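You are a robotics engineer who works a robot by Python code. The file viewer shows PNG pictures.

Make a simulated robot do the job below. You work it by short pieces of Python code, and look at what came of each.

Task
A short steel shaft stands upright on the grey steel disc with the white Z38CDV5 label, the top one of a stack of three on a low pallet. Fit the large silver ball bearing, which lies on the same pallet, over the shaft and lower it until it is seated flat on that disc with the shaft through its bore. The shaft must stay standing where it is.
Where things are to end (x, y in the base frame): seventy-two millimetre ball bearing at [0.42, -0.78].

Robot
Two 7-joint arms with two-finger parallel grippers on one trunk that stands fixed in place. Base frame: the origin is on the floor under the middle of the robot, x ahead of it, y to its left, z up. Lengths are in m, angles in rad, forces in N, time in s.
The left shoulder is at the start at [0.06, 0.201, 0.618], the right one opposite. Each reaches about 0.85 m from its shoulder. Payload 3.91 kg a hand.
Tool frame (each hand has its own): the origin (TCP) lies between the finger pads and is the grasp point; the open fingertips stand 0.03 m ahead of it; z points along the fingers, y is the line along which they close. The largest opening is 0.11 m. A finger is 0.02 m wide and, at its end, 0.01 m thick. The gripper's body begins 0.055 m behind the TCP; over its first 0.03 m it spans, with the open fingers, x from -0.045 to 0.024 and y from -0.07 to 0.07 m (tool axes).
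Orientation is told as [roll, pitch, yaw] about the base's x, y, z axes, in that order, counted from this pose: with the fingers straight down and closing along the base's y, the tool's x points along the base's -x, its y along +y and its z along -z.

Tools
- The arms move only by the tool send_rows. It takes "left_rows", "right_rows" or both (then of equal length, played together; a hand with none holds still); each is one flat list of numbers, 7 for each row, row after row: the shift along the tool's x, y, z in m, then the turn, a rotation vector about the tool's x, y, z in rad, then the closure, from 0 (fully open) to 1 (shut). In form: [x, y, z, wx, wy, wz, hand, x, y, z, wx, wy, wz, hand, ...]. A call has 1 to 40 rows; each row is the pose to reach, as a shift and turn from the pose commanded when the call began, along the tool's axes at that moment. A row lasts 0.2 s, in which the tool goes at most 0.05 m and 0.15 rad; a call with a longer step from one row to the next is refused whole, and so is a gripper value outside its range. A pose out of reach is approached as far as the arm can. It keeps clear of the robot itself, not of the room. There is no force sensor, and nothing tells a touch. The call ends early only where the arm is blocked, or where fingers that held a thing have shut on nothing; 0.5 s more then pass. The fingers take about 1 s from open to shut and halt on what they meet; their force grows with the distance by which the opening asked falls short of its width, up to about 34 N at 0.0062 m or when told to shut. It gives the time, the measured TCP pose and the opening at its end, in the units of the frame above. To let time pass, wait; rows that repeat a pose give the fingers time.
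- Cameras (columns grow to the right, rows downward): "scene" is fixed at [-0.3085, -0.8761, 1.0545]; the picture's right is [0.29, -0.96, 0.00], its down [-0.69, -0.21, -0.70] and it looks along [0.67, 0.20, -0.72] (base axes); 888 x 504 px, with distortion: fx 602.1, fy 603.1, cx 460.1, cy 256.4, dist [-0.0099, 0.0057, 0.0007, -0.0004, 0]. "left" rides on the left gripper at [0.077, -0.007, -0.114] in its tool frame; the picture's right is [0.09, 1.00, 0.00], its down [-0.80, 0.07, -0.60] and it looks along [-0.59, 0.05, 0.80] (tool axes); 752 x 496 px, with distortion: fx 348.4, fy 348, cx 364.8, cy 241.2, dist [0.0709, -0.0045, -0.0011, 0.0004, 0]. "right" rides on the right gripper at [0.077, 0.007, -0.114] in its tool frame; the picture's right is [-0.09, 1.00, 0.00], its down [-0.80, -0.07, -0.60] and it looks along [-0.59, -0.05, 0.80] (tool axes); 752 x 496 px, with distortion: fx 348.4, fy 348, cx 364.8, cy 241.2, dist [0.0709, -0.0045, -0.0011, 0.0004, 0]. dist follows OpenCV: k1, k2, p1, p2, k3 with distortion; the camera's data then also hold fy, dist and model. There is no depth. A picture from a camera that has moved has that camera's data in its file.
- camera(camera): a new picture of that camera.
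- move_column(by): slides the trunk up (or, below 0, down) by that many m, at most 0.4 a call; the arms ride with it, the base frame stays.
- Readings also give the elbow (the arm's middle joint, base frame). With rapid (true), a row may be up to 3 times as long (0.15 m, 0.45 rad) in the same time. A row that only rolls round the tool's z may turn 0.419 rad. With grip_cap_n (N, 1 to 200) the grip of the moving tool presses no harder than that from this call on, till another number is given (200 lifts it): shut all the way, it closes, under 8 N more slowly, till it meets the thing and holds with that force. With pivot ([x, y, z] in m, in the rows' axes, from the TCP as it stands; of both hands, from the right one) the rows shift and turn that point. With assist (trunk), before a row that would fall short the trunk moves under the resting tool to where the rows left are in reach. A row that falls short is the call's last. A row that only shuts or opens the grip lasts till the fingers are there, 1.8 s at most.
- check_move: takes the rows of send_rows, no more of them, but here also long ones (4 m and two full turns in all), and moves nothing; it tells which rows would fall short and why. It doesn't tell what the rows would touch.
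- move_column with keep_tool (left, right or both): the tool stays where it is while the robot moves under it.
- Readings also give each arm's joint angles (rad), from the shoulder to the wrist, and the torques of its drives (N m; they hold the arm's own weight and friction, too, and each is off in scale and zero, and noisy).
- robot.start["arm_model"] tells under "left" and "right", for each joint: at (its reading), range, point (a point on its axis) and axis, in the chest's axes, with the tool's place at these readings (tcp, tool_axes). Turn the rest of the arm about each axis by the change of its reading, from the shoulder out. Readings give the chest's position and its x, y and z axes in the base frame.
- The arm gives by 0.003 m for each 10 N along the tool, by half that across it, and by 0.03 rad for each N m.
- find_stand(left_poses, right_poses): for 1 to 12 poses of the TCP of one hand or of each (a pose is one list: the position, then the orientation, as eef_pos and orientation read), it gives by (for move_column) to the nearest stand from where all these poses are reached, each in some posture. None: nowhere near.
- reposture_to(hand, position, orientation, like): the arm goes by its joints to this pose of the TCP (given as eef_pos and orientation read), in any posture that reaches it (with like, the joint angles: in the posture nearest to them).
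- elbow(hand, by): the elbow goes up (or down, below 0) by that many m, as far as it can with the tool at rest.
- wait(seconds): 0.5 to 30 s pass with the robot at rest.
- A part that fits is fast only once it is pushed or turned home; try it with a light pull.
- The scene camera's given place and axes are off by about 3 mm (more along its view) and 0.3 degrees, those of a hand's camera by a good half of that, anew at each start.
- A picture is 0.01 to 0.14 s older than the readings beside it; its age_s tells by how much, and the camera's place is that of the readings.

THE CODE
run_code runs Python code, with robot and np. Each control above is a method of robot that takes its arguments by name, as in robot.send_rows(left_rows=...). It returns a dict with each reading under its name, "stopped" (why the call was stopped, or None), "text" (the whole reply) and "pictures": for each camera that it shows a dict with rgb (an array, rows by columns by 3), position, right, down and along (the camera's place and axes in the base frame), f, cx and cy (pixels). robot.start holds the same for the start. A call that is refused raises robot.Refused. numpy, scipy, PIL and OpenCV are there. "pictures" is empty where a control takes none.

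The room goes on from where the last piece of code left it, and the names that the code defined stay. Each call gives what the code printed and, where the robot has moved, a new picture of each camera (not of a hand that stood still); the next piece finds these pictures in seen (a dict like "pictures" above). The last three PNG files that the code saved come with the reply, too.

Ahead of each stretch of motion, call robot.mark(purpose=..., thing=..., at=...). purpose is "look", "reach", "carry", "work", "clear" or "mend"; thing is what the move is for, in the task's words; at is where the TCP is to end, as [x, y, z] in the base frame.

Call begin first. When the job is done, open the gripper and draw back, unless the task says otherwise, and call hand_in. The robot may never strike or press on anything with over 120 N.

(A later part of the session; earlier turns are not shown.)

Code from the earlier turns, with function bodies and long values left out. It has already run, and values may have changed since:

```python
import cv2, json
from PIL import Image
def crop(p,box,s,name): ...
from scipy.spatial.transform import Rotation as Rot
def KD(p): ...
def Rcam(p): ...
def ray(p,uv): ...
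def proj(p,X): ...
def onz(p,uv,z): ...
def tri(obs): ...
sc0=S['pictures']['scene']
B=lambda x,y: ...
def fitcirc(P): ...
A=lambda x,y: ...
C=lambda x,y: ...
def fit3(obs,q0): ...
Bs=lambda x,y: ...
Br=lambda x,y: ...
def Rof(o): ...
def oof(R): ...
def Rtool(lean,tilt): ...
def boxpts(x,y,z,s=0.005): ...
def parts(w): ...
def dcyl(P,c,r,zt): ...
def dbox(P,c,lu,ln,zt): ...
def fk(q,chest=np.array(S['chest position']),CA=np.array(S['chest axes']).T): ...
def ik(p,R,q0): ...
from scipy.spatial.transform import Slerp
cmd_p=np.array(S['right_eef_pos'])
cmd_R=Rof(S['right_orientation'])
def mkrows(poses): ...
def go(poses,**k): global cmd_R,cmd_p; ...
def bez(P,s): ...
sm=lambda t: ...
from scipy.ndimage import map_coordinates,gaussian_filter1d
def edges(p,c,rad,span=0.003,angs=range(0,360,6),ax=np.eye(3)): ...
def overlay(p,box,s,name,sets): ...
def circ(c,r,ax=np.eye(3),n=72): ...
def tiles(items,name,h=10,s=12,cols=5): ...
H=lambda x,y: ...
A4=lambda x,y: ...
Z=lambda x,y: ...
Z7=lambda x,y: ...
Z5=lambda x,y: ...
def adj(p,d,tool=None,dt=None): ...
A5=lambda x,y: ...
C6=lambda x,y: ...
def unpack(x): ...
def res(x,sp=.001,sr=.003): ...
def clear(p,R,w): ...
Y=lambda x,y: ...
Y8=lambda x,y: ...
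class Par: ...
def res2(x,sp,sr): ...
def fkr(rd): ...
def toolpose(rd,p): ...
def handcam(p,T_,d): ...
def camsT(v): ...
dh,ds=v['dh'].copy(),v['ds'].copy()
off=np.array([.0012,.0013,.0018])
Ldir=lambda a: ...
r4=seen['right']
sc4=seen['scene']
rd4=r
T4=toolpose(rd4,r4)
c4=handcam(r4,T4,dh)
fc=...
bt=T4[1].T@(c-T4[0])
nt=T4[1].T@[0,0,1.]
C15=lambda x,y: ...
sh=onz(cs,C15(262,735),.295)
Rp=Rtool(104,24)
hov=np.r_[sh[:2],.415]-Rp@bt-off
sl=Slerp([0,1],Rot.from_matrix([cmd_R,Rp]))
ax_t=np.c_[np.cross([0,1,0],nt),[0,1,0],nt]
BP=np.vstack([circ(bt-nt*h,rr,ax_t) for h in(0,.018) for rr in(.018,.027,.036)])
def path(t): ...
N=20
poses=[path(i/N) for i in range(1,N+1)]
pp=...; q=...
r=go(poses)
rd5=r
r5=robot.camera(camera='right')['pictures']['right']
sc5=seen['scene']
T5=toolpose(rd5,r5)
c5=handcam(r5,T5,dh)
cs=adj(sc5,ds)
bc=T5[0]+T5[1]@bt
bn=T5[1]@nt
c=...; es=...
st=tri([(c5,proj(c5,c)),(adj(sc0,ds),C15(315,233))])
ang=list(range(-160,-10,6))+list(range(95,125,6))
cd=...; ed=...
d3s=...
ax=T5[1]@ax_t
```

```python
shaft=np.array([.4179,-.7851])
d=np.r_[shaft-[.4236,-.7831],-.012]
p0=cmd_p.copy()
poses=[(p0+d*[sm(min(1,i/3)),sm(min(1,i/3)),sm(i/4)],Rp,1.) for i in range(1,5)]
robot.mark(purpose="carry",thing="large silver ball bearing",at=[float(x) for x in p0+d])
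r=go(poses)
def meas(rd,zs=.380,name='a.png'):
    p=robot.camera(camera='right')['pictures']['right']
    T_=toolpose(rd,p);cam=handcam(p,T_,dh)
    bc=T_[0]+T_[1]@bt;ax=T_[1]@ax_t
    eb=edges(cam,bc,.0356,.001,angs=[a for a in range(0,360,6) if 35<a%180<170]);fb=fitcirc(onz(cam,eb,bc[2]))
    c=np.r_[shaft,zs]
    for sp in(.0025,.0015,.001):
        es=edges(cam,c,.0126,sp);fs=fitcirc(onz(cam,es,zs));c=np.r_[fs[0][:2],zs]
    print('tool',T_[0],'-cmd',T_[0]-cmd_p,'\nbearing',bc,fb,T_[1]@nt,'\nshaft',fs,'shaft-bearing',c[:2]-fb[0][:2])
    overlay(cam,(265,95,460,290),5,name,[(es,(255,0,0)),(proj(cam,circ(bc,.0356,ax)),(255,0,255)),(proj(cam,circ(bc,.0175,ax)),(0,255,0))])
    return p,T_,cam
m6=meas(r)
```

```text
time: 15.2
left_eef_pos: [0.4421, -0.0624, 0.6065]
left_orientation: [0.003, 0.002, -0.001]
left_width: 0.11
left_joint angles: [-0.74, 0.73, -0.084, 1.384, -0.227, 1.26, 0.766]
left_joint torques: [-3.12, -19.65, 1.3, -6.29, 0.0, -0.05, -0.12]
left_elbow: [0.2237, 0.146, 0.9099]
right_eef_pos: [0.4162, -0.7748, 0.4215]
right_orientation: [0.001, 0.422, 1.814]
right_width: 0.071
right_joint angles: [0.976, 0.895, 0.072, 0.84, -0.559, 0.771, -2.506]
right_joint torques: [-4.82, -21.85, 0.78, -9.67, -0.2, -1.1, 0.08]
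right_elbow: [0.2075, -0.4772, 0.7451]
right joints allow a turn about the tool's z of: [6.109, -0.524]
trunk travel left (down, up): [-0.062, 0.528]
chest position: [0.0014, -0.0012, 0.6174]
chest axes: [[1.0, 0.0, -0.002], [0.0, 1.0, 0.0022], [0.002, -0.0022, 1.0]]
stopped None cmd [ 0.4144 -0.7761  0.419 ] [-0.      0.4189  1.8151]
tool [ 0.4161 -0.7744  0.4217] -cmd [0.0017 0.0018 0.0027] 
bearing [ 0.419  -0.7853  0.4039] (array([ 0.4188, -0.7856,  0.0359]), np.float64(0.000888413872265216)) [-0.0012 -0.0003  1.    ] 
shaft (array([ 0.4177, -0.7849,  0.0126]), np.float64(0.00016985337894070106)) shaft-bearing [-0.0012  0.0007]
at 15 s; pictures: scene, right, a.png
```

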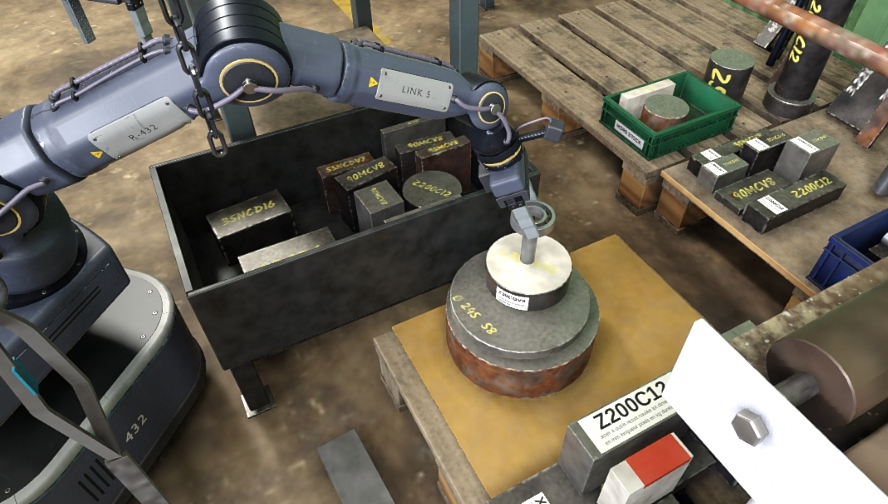

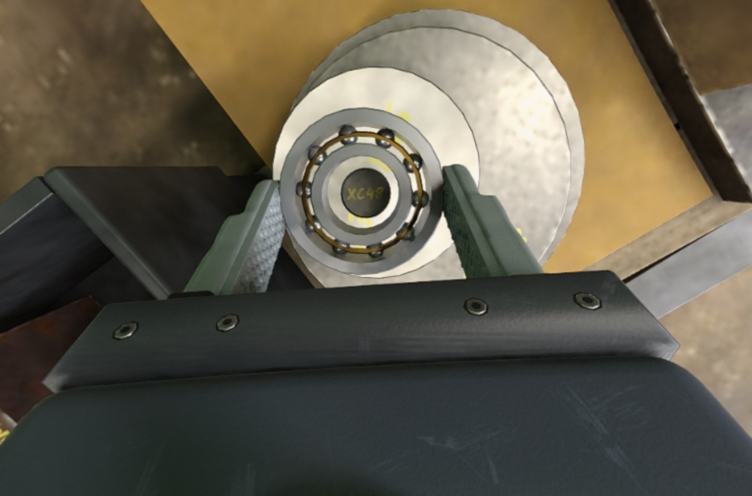

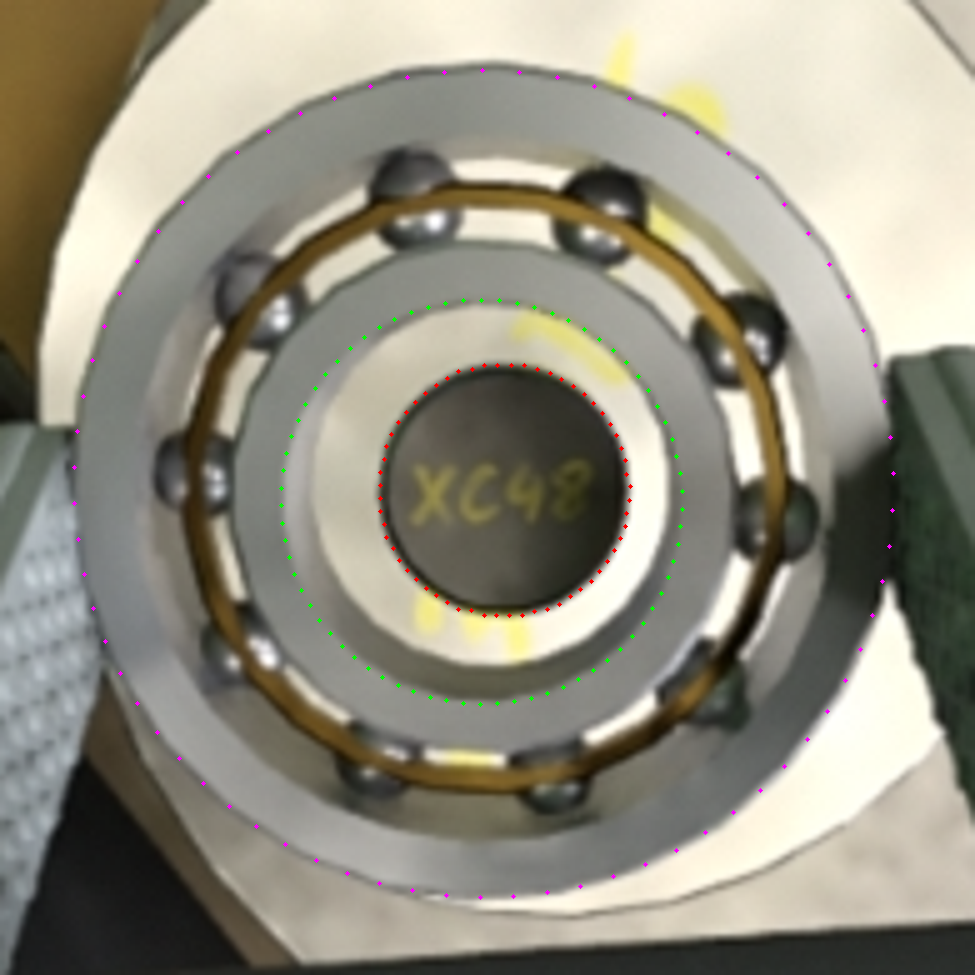

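```python
rd6=r;p6,T6,c6=m6
cd=np.array([.4135,-.788,.3]);ang=list(range(-160,-10,6))+list(range(105,135,6))
for sp in(.004,.002):
    ed=edges(c6,cd,.075,sp,angs=ang);cd=np.r_[fitcirc(onz(c6,ed,.3))[0][:2],.3]
cs0=adj(sc0,ds)
eds=edges(cs0,cd,.075,.005,angs=[a for a in range(0,360,8) if 25<a<345])
print(fitcirc(onz(c6,ed,.3)),fit3([(cs0,eds),(c6,ed)],[.41,-.78,.3,.075]),fit3([(cs0,d3s),(c6,ed)],[.41,-.78,.3,.075]))
for z in(.298,.3,.302):print(onz(cs0,C15(262,735),z))
cs=adj(seen['scene'],ds);bc=T6[0]+T6[1]@bt;ax=T6[1]@ax_t
overlay(c6,(265,55,500,295),4,'a.png',[(ed,(0,0,255))])
overlay(cs,(480,180,580,310),8,'b.png',[(proj(cs,circ(bc,.036,ax,24)),(255,0,255)),(proj(cs,circ(bc-[0,0,.017],.036,ax,24)),(0,255,0)),(proj(cs,circ(cd,.075)),(255,0,0)),(proj(cs,circ([.4177,-.785,.3],.0125,n=16)),(0,0,255))])
pf=T6[0]-[0,0,.088]
print(clear(pf,Rp,.09),{k:round(dcyl(Q@Rp.T+pf,shaft,.0125,.381),4) for k,Q in parts(.072).items()})
```

```text
(array([ 0.4141, -0.7886,  0.0739]), np.float64(0.0009664696431549574)) (array([ 0.4141, -0.7881,  0.2993,  0.0742]), np.float64(0.0016448269847158803)) (array([ 0.4143, -0.7882,  0.2992,  0.0745]), np.float64(0.001890289949897428))
[ 0.4212 -0.784   0.298 ]
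[ 0.4193 -0.7843  0.3   ]
[ 0.4173 -0.7845  0.302 ]
{'f1': ('d3', 4), 'f2': ('d3', 4), 'body': ('d3', 68), 'cam': ('d3', 151)} {'f1': np.float64(0.0226), 'f2': np.float64(0.0244), 'body': np.float64(0.0112), 'cam': np.float64(0.0685)}
at 15 s; pictures: a.png, b.png
```

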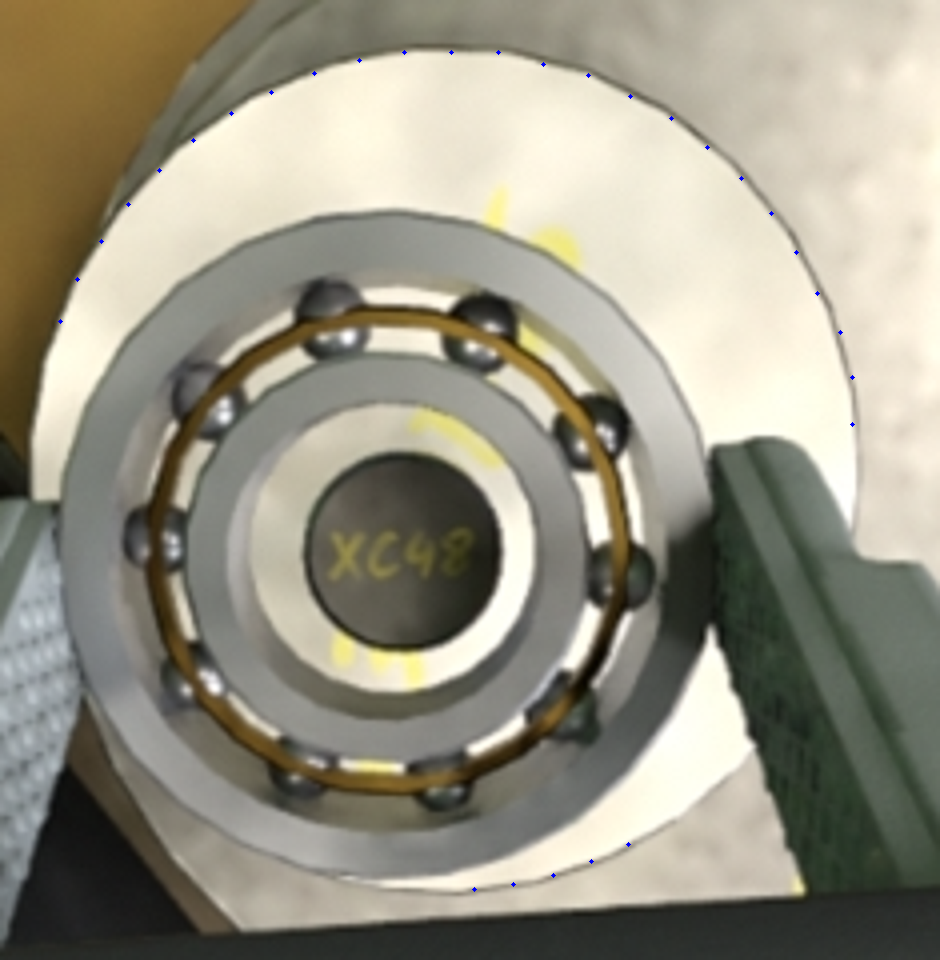

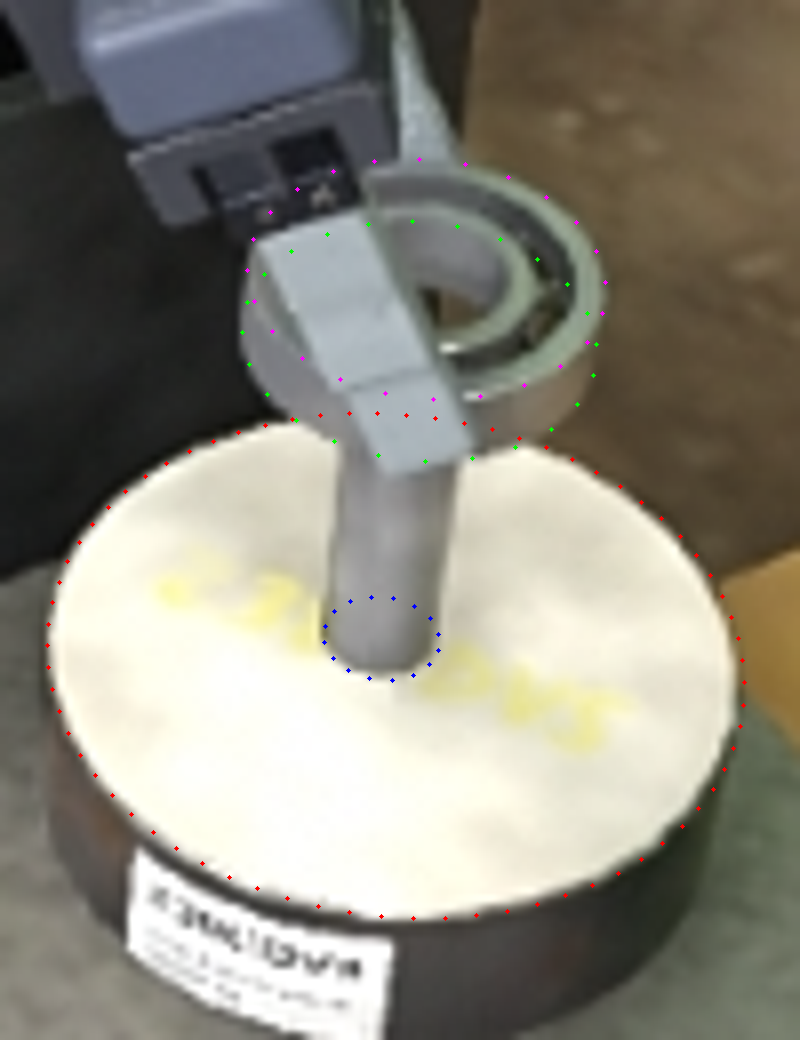

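```python
d=np.array([-.0009,.0004,-.0875]);p0=cmd_p.copy();N=14
poses=[(p0+d*[sm(min(1,i/3)),sm(min(1,i/3)),sm(i/N)],Rp,1.) for i in range(1,N+1)]
robot.mark(purpose="carry",thing="large silver ball bearing",at=[float(x) for x in p0+d])
r=go(poses);rd7=r
m7=meas(r);p7,T7,c7=m7
cs=adj(seen['scene'],ds);bc=T7[0]+T7[1]@bt;ax=T7[1]@ax_t
overlay(cs,(480,190,580,320),8,'b.png',[(proj(cs,circ(np.r_[bc[:2],.317],.036,n=24)),(255,0,255)),(proj(cs,circ(np.r_[bc[:2],.3],.036,n=24)),(0,255,0))])
```

```text
time: 18.1
left_eef_pos: [0.442, -0.0623, 0.6067]
left_orientation: [0.003, 0.002, -0.001]
left_width: 0.11
left_joint angles: [-0.74, 0.73, -0.084, 1.384, -0.227, 1.26, 0.766]
left_joint torques: [-3.1, -19.0, 1.4, -6.29, 0.01, -0.07, -0.12]
left_elbow: [0.2237, 0.146, 0.9099]
right_eef_pos: [0.4134, -0.7736, 0.3357]
right_orientation: [0.002, 0.423, 1.814]
right_width: 0.071
right_joint angles: [0.993, 1.059, 0.042, 0.791, -0.579, 0.653, -2.468]
right_joint torques: [-4.75, -19.66, 0.56, -7.17, -0.06, -0.85, 0.1]
right_elbow: [0.2206, -0.4908, 0.6883]
right joints allow a turn about the tool's z of: [6.109, -0.698]
trunk travel left (down, up): [-0.062, 0.528]
chest position: [0.0014, -0.001, 0.6175]
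chest axes: [[1.0, 0.0, -0.0019], [0.0, 1.0, 0.0019], [0.0019, -0.0019, 1.0]]
stopped None cmd [ 0.4135 -0.7757  0.3315] [-0.      0.4189  1.8151]
tool [ 0.4138 -0.7737  0.3361] -cmd [0.0003 0.0021 0.0046] 
bearing [ 0.4166 -0.7846  0.3184] (array([ 0.4168, -0.7847,  0.0359]), np.float64(0.00043530625767958936)) [0.001  0.0007 1.    ] 
shaft (array([ 0.4167, -0.784 ,  0.0126]), np.float64(0.001109467524438825)) shaft-bearing [-0.0001  0.0007]
at 18 s; pictures: scene, right, a.png, b.png
```

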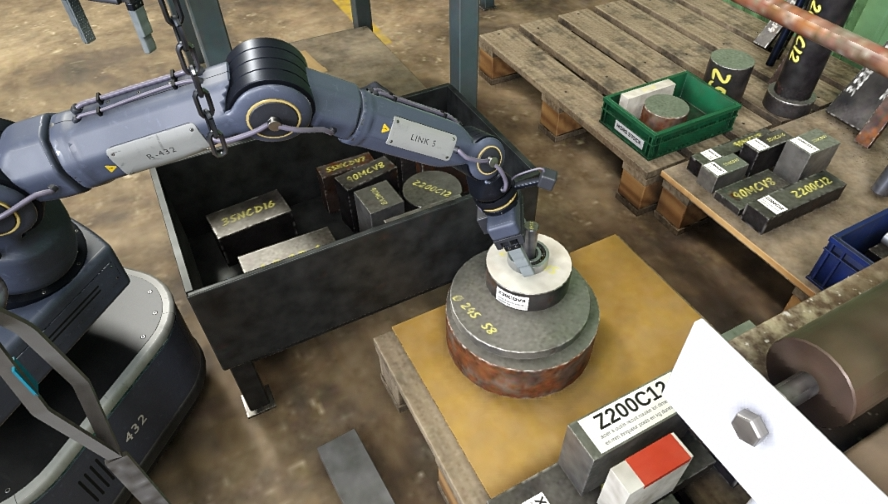

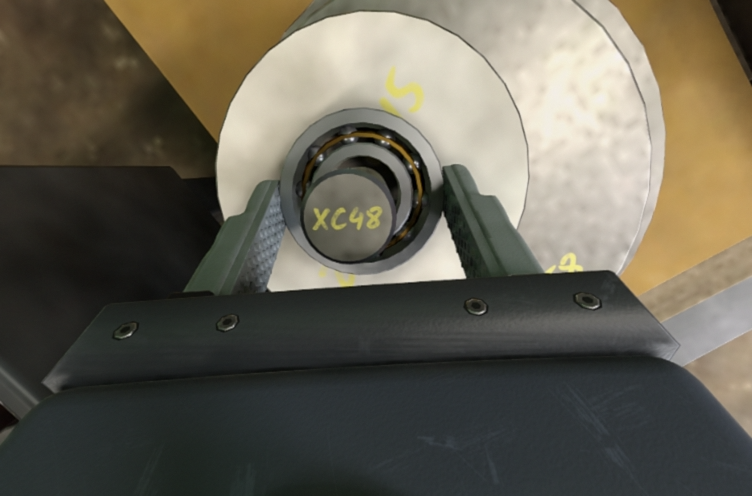

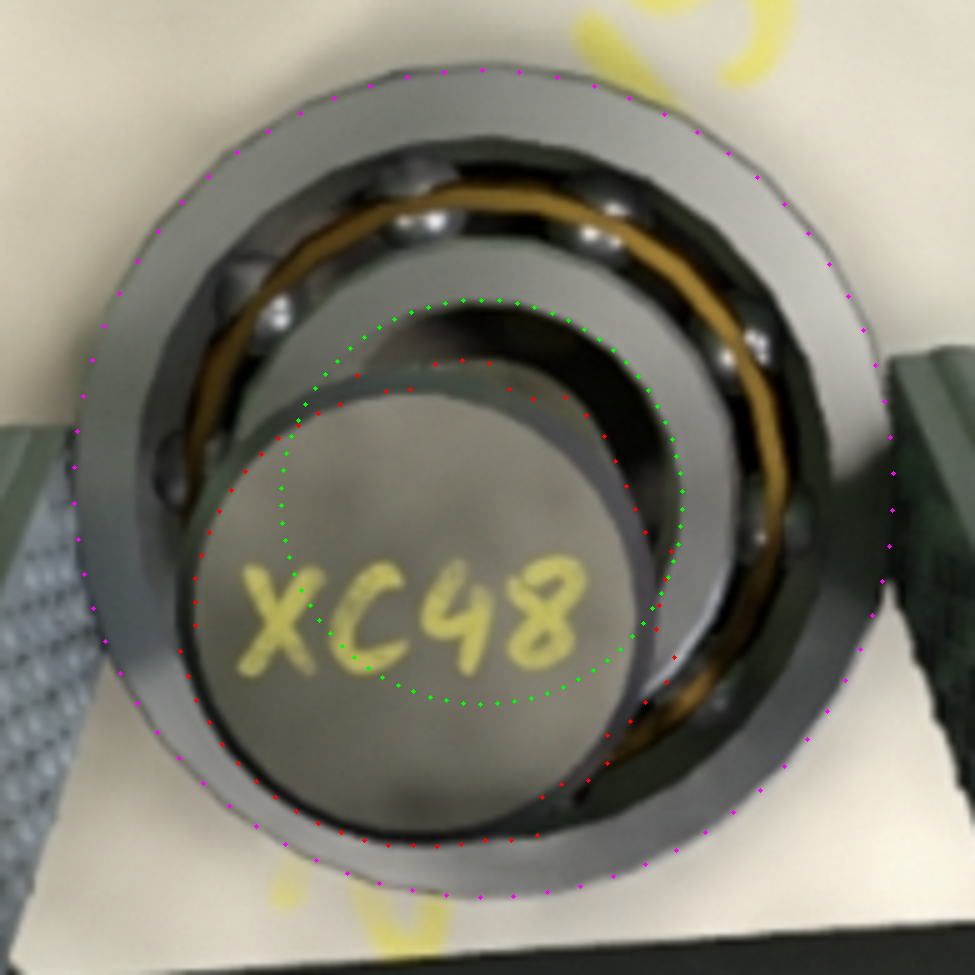

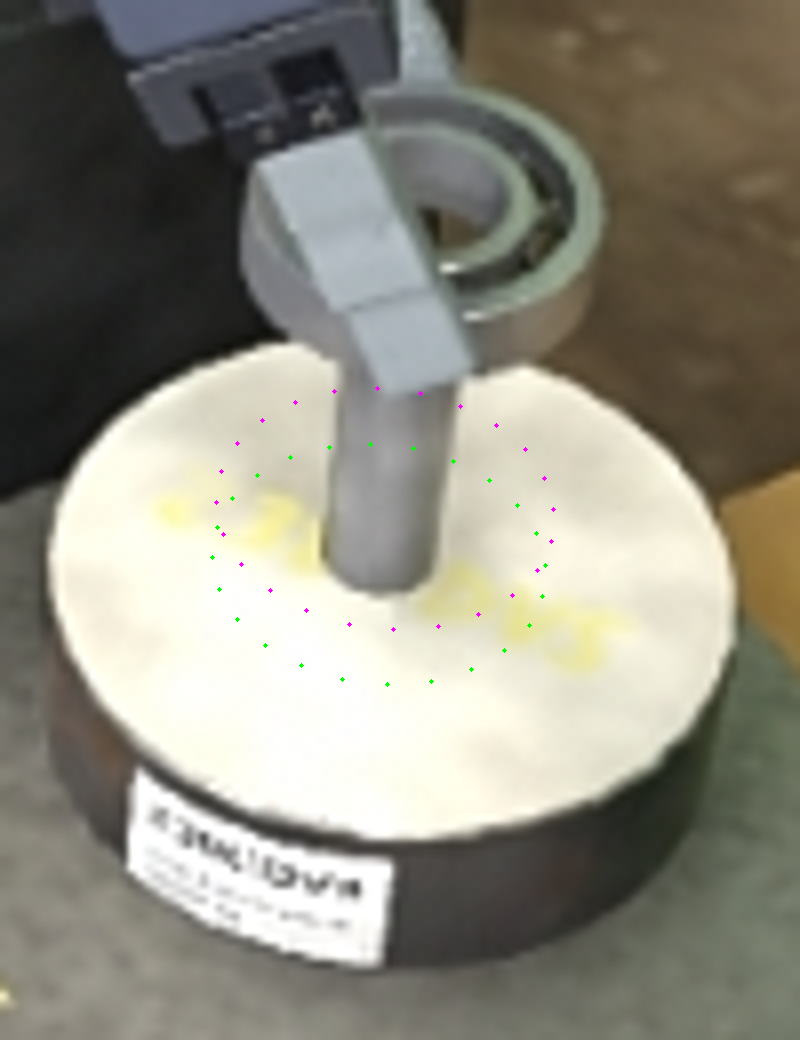

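```python
cs=adj(seen['scene'],ds)
def rim(cam,cd,ang):
    img=np.array(cam['rgb'],float).mean(2);out=[]
    for a in np.radians(ang):
        rs=np.linspace(.071,.079,161);uv=proj(cam,cd+np.outer(rs,[np.cos(a),np.sin(a),0]))
        g=gaussian_filter1d(map_coordinates(img,[uv[:,1],uv[:,0]],order=1),4,order=1);out.append(uv[np.argmin(g)])
    return np.array(out)
ang=list(range(-160,0,4))
E={k:(cam,rim(cam,np.array([.414,-.788,.3]),an)) for k,cam,an in(('5',c5,list(range(-160,-12,4))+list(range(112,135,3))),('6',c6,ang+list(range(108,135,3))),('7',c7,list(range(-172,20,4))))}
for z in(.297,.299,.301,.303):print(z,[fitcirc(onz(cam,e,z)) for cam,e in E.values()])
overlay(cs,(480,190,580,320),8,'b.png',[(proj(cs,circ([.4177,-.785,.317],.036,n=24)),(255,0,255)),(proj(cs,circ([.4177,-.785,.3],.036,n=24)),(0,255,0))])
overlay(c7,(200,0,550,300),3,'a.png',[(E['7'][1],(255,0,0))])
```

```text
0.297 [(array([ 0.4145, -0.7888,  0.0746]), np.float64(0.0003126266570258329)), (array([ 0.4142, -0.7878,  0.0752]), np.float64(0.004537901664117133)), (array([ 0.4138, -0.7887,  0.075 ]), np.float64(0.003736106335076414))]
0.299 [(array([ 0.4145, -0.7889,  0.0741]), np.float64(0.00031032690424170895)), (array([ 0.4142, -0.7879,  0.0746]), np.float64(0.004502967755715931)), (array([ 0.4138, -0.7888,  0.0742]), np.float64(0.003693228658637873))]
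0.301 [(array([ 0.4145, -0.7889,  0.0735]), np.float64(0.00030802715150171633)), (array([ 0.4142, -0.788 ,  0.074 ]), np.float64(0.004468033847734504)), (array([ 0.4138, -0.7889,  0.0733]), np.float64(0.003650350982303277))]
0.303 [(array([ 0.4146, -0.789 ,  0.073 ]), np.float64(0.00030572739873220567)), (array([ 0.4142, -0.7881,  0.0734]), np.float64(0.004433099940102145)), (array([ 0.4138, -0.7891,  0.0725]), np.float64(0.003607473305231687))]
at 18 s; pictures: b.png, a.png
```

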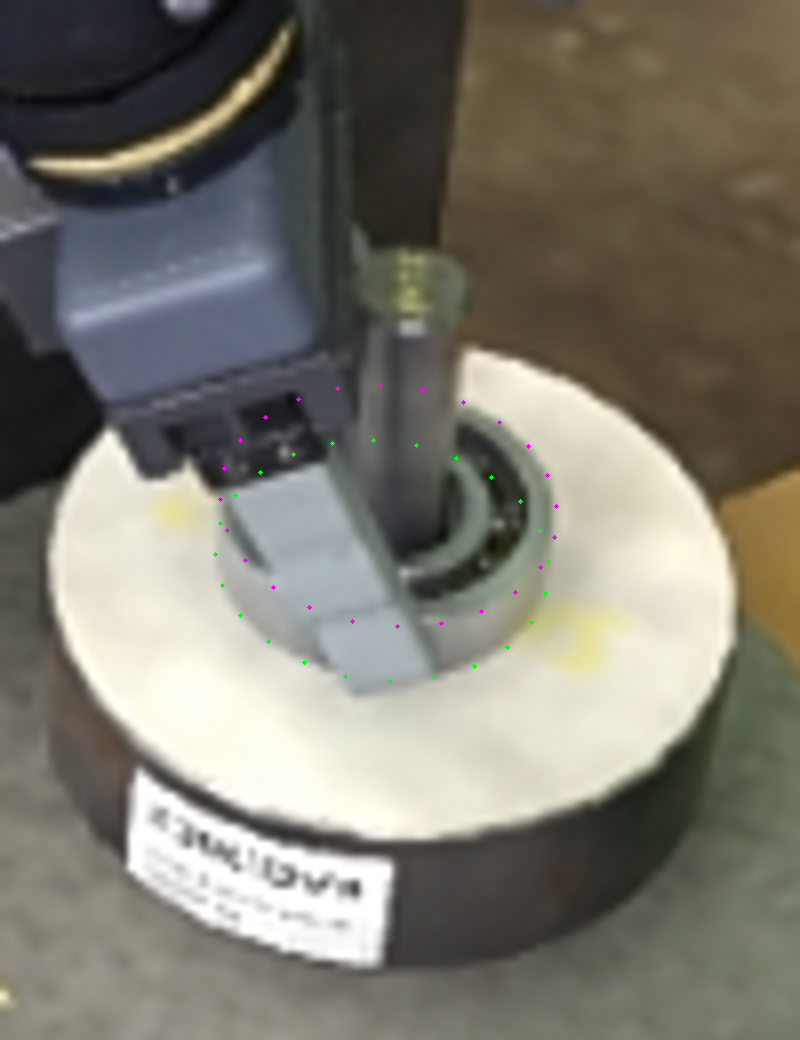

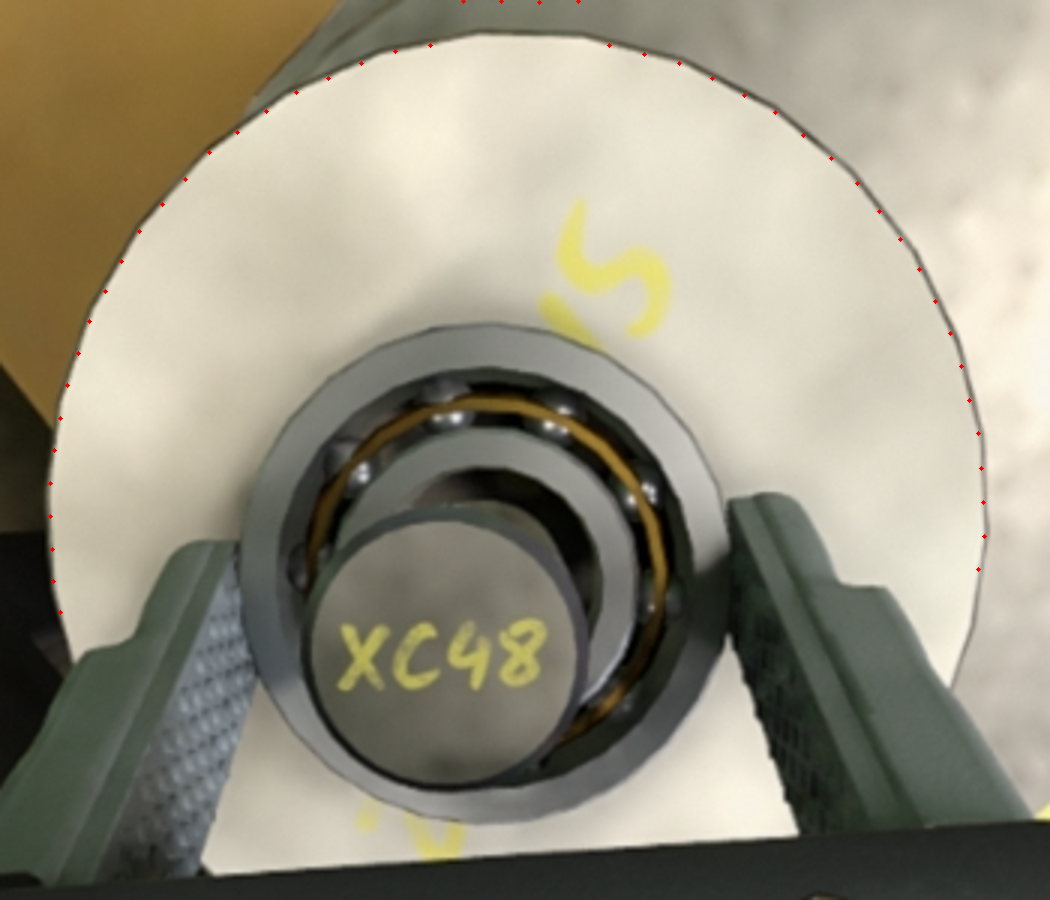

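```python
p0=cmd_p.copy();d=-.15*Rp[:,2];N=8
poses=[(p0,Rp,0.)]+[(p0+d*sm(i/N),Rp,0.) for i in range(1,N+1)]
print([round(min(dcyl(Q@Rp.T+p+[.001,.002,.003],shaft,.0125,.381) for Q in parts(.11).values()),3) for p,_,_ in poses])
ck=robot.check_move(right_rows=mkrows(poses))['text'];print(ck);assert 'every row is in reach' in ck
robot.mark(purpose="clear",thing="large silver ball bearing",at=[float(x) for x in p0+d])
r=go(poses);rd8=r
```

```text
[np.float64(0.012), np.float64(0.019), np.float64(0.036), np.float64(0.043), np.float64(0.046), np.float64(0.056), np.float64(0.073), np.float64(0.086), np.float64(0.092)]
every row is in reach
time: 21.0
left_eef_pos: [0.4421, -0.0624, 0.6065]
left_orientation: [0.003, 0.002, -0.001]
left_width: 0.11
left_joint angles: [-0.74, 0.73, -0.084, 1.382, -0.227, 1.26, 0.768]
left_joint torques: [-3.14, -19.98, 1.29, -6.13, 0.04, -0.08, -0.12]
left_elbow: [0.2237, 0.146, 0.9099]
right_eef_pos: [0.3996, -0.7153, 0.4699]
right_orientation: [0.004, 0.423, 1.816]
right_width: 0.1098
right_joint angles: [0.892, 0.648, 0.01, 1.196, -0.604, 0.7, -2.37]
right_joint torques: [-3.56, -17.74, 1.18, -7.63, -0.05, -0.53, 0.01]
right_elbow: [0.1886, -0.4441, 0.8162]
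right joints allow a turn about the tool's z of: [6.283, -0.698]
trunk travel left (down, up): [-0.062, 0.528]
chest position: [0.0013, -0.0009, 0.6174]
chest axes: [[1.0, 0.0, -0.0018], [0.0, 1.0, 0.0017], [0.0018, -0.0017, 1.0]]
stopped None cmd [ 0.3987 -0.7165  0.4685] [-0.      0.4189  1.8151]
at 21 s; pictures: scene, right
```

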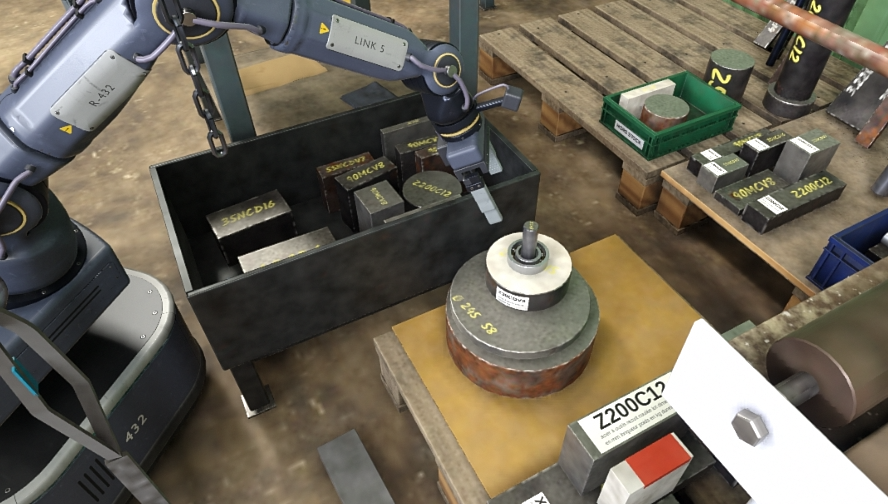

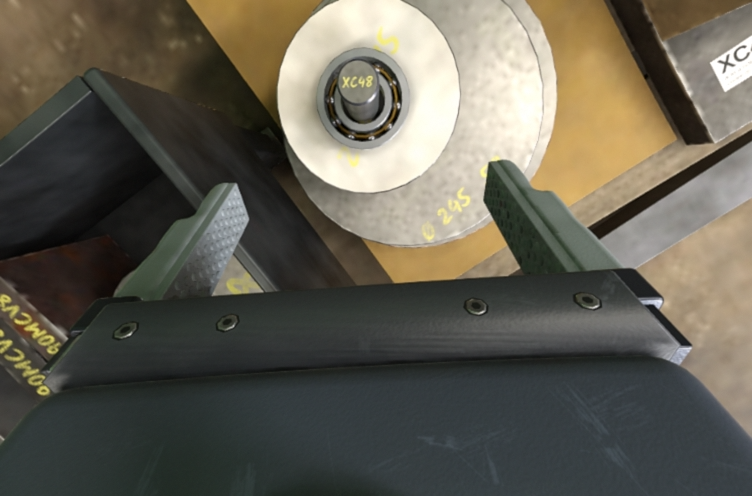

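```python
p8=robot.camera(camera='right')['pictures']['right'];s8=robot.camera(camera='scene')['pictures']['scene']
c8=handcam(p8,toolpose(rd8,p8),dh);cs=adj(s8,ds)
e=edges(c8,[.4175,-.785,.317],.036,.002,angs=range(-180,1,6));print('bearing',fitcirc(onz(c8,e,.317)))
g=lambda p:np.array(p['rgb'],np.float32).mean(2)[217:240,518:542].copy()
print('shaft top shift px',cv2.findTransformECC(g(sc0),g(s8),np.eye(2,3,dtype=np.float32),cv2.MOTION_TRANSLATION))
Image.fromarray(np.hstack([np.array(p['rgb'])[210:320,480:580] for p in(sc0,s8)]).astype(np.uint8)).resize((1400,770),Image.BICUBIC).save('a.png')
overlay(c8,(290,20,440,170),6,'b.png',[(proj(c8,circ([.4175,-.785,.317],.036)),(255,0,255))])
```

```text
bearing (array([ 0.4165, -0.7855,  0.0363]), np.float64(0.00032492480363957577))
shaft top shift px (0.9926162756925533, array([[ 1.    ,  0.    , -0.0489],
       [ 0.    ,  1.    , -0.0309]], dtype=float32))
at 21 s; pictures: a.png, b.png
```

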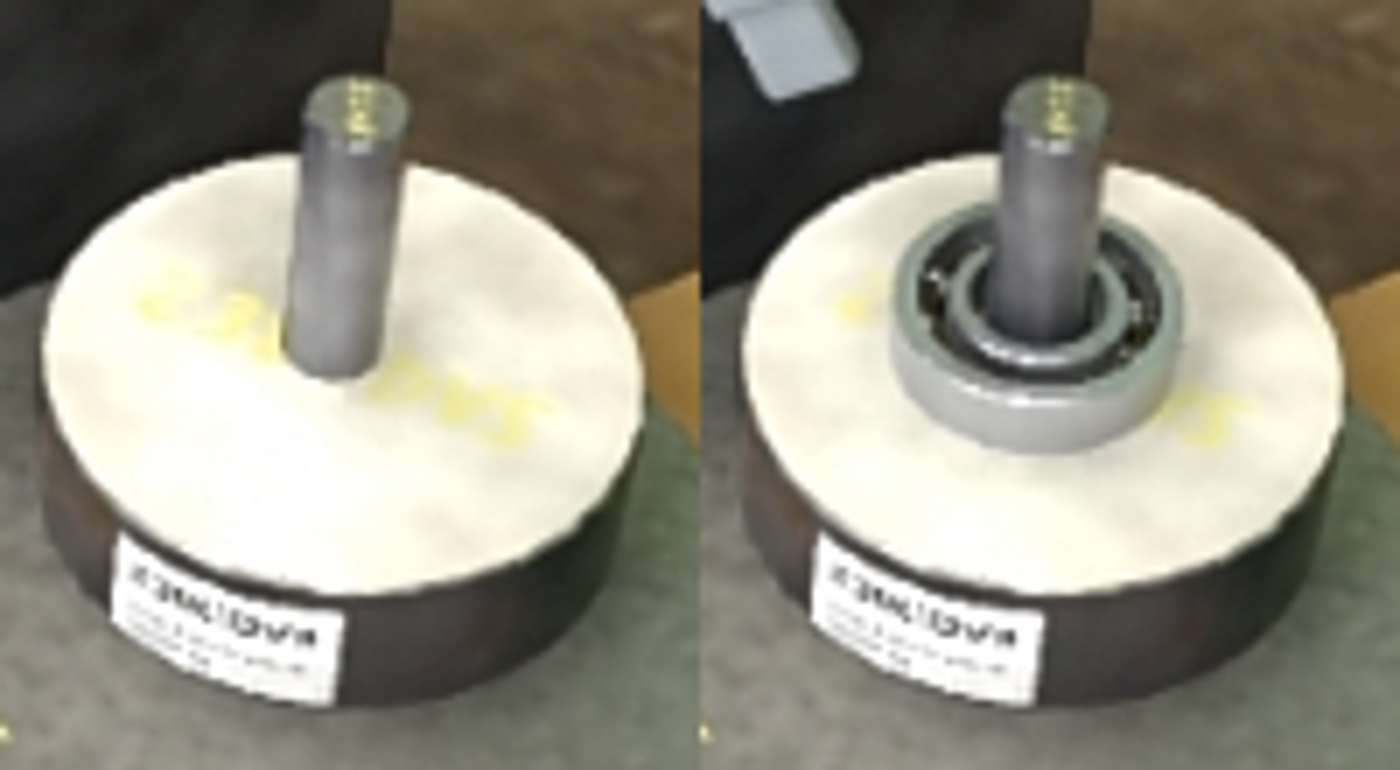

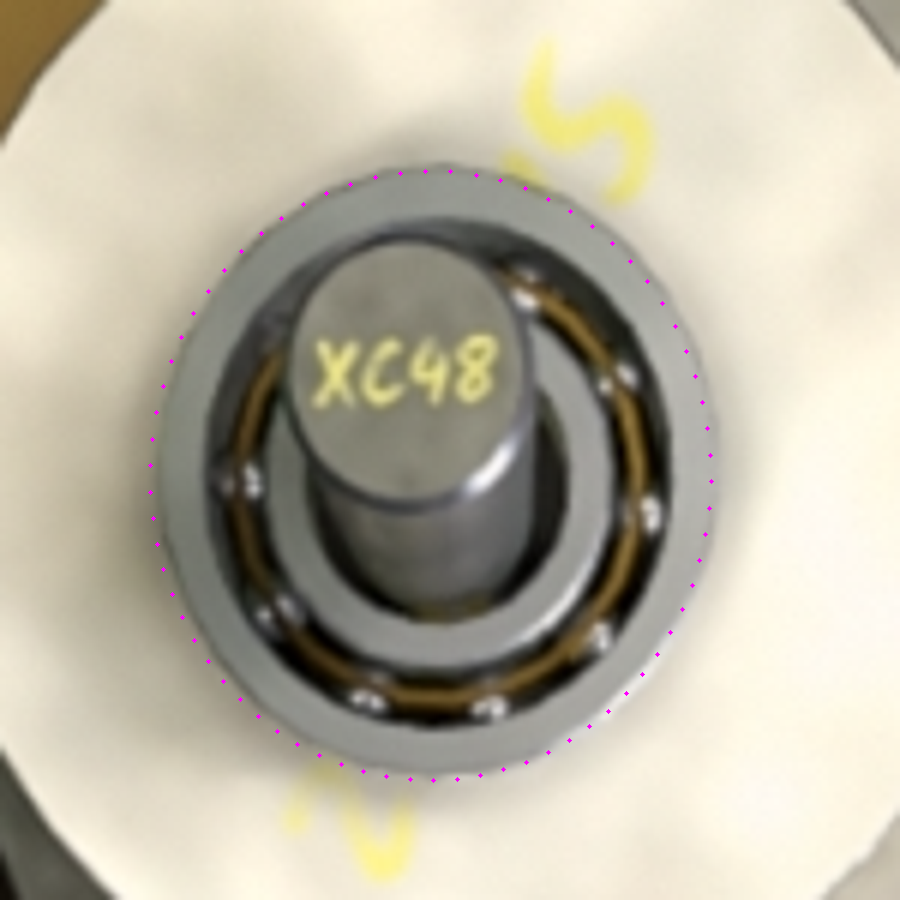

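Request:
hand_in()

```text
Handed in.
```

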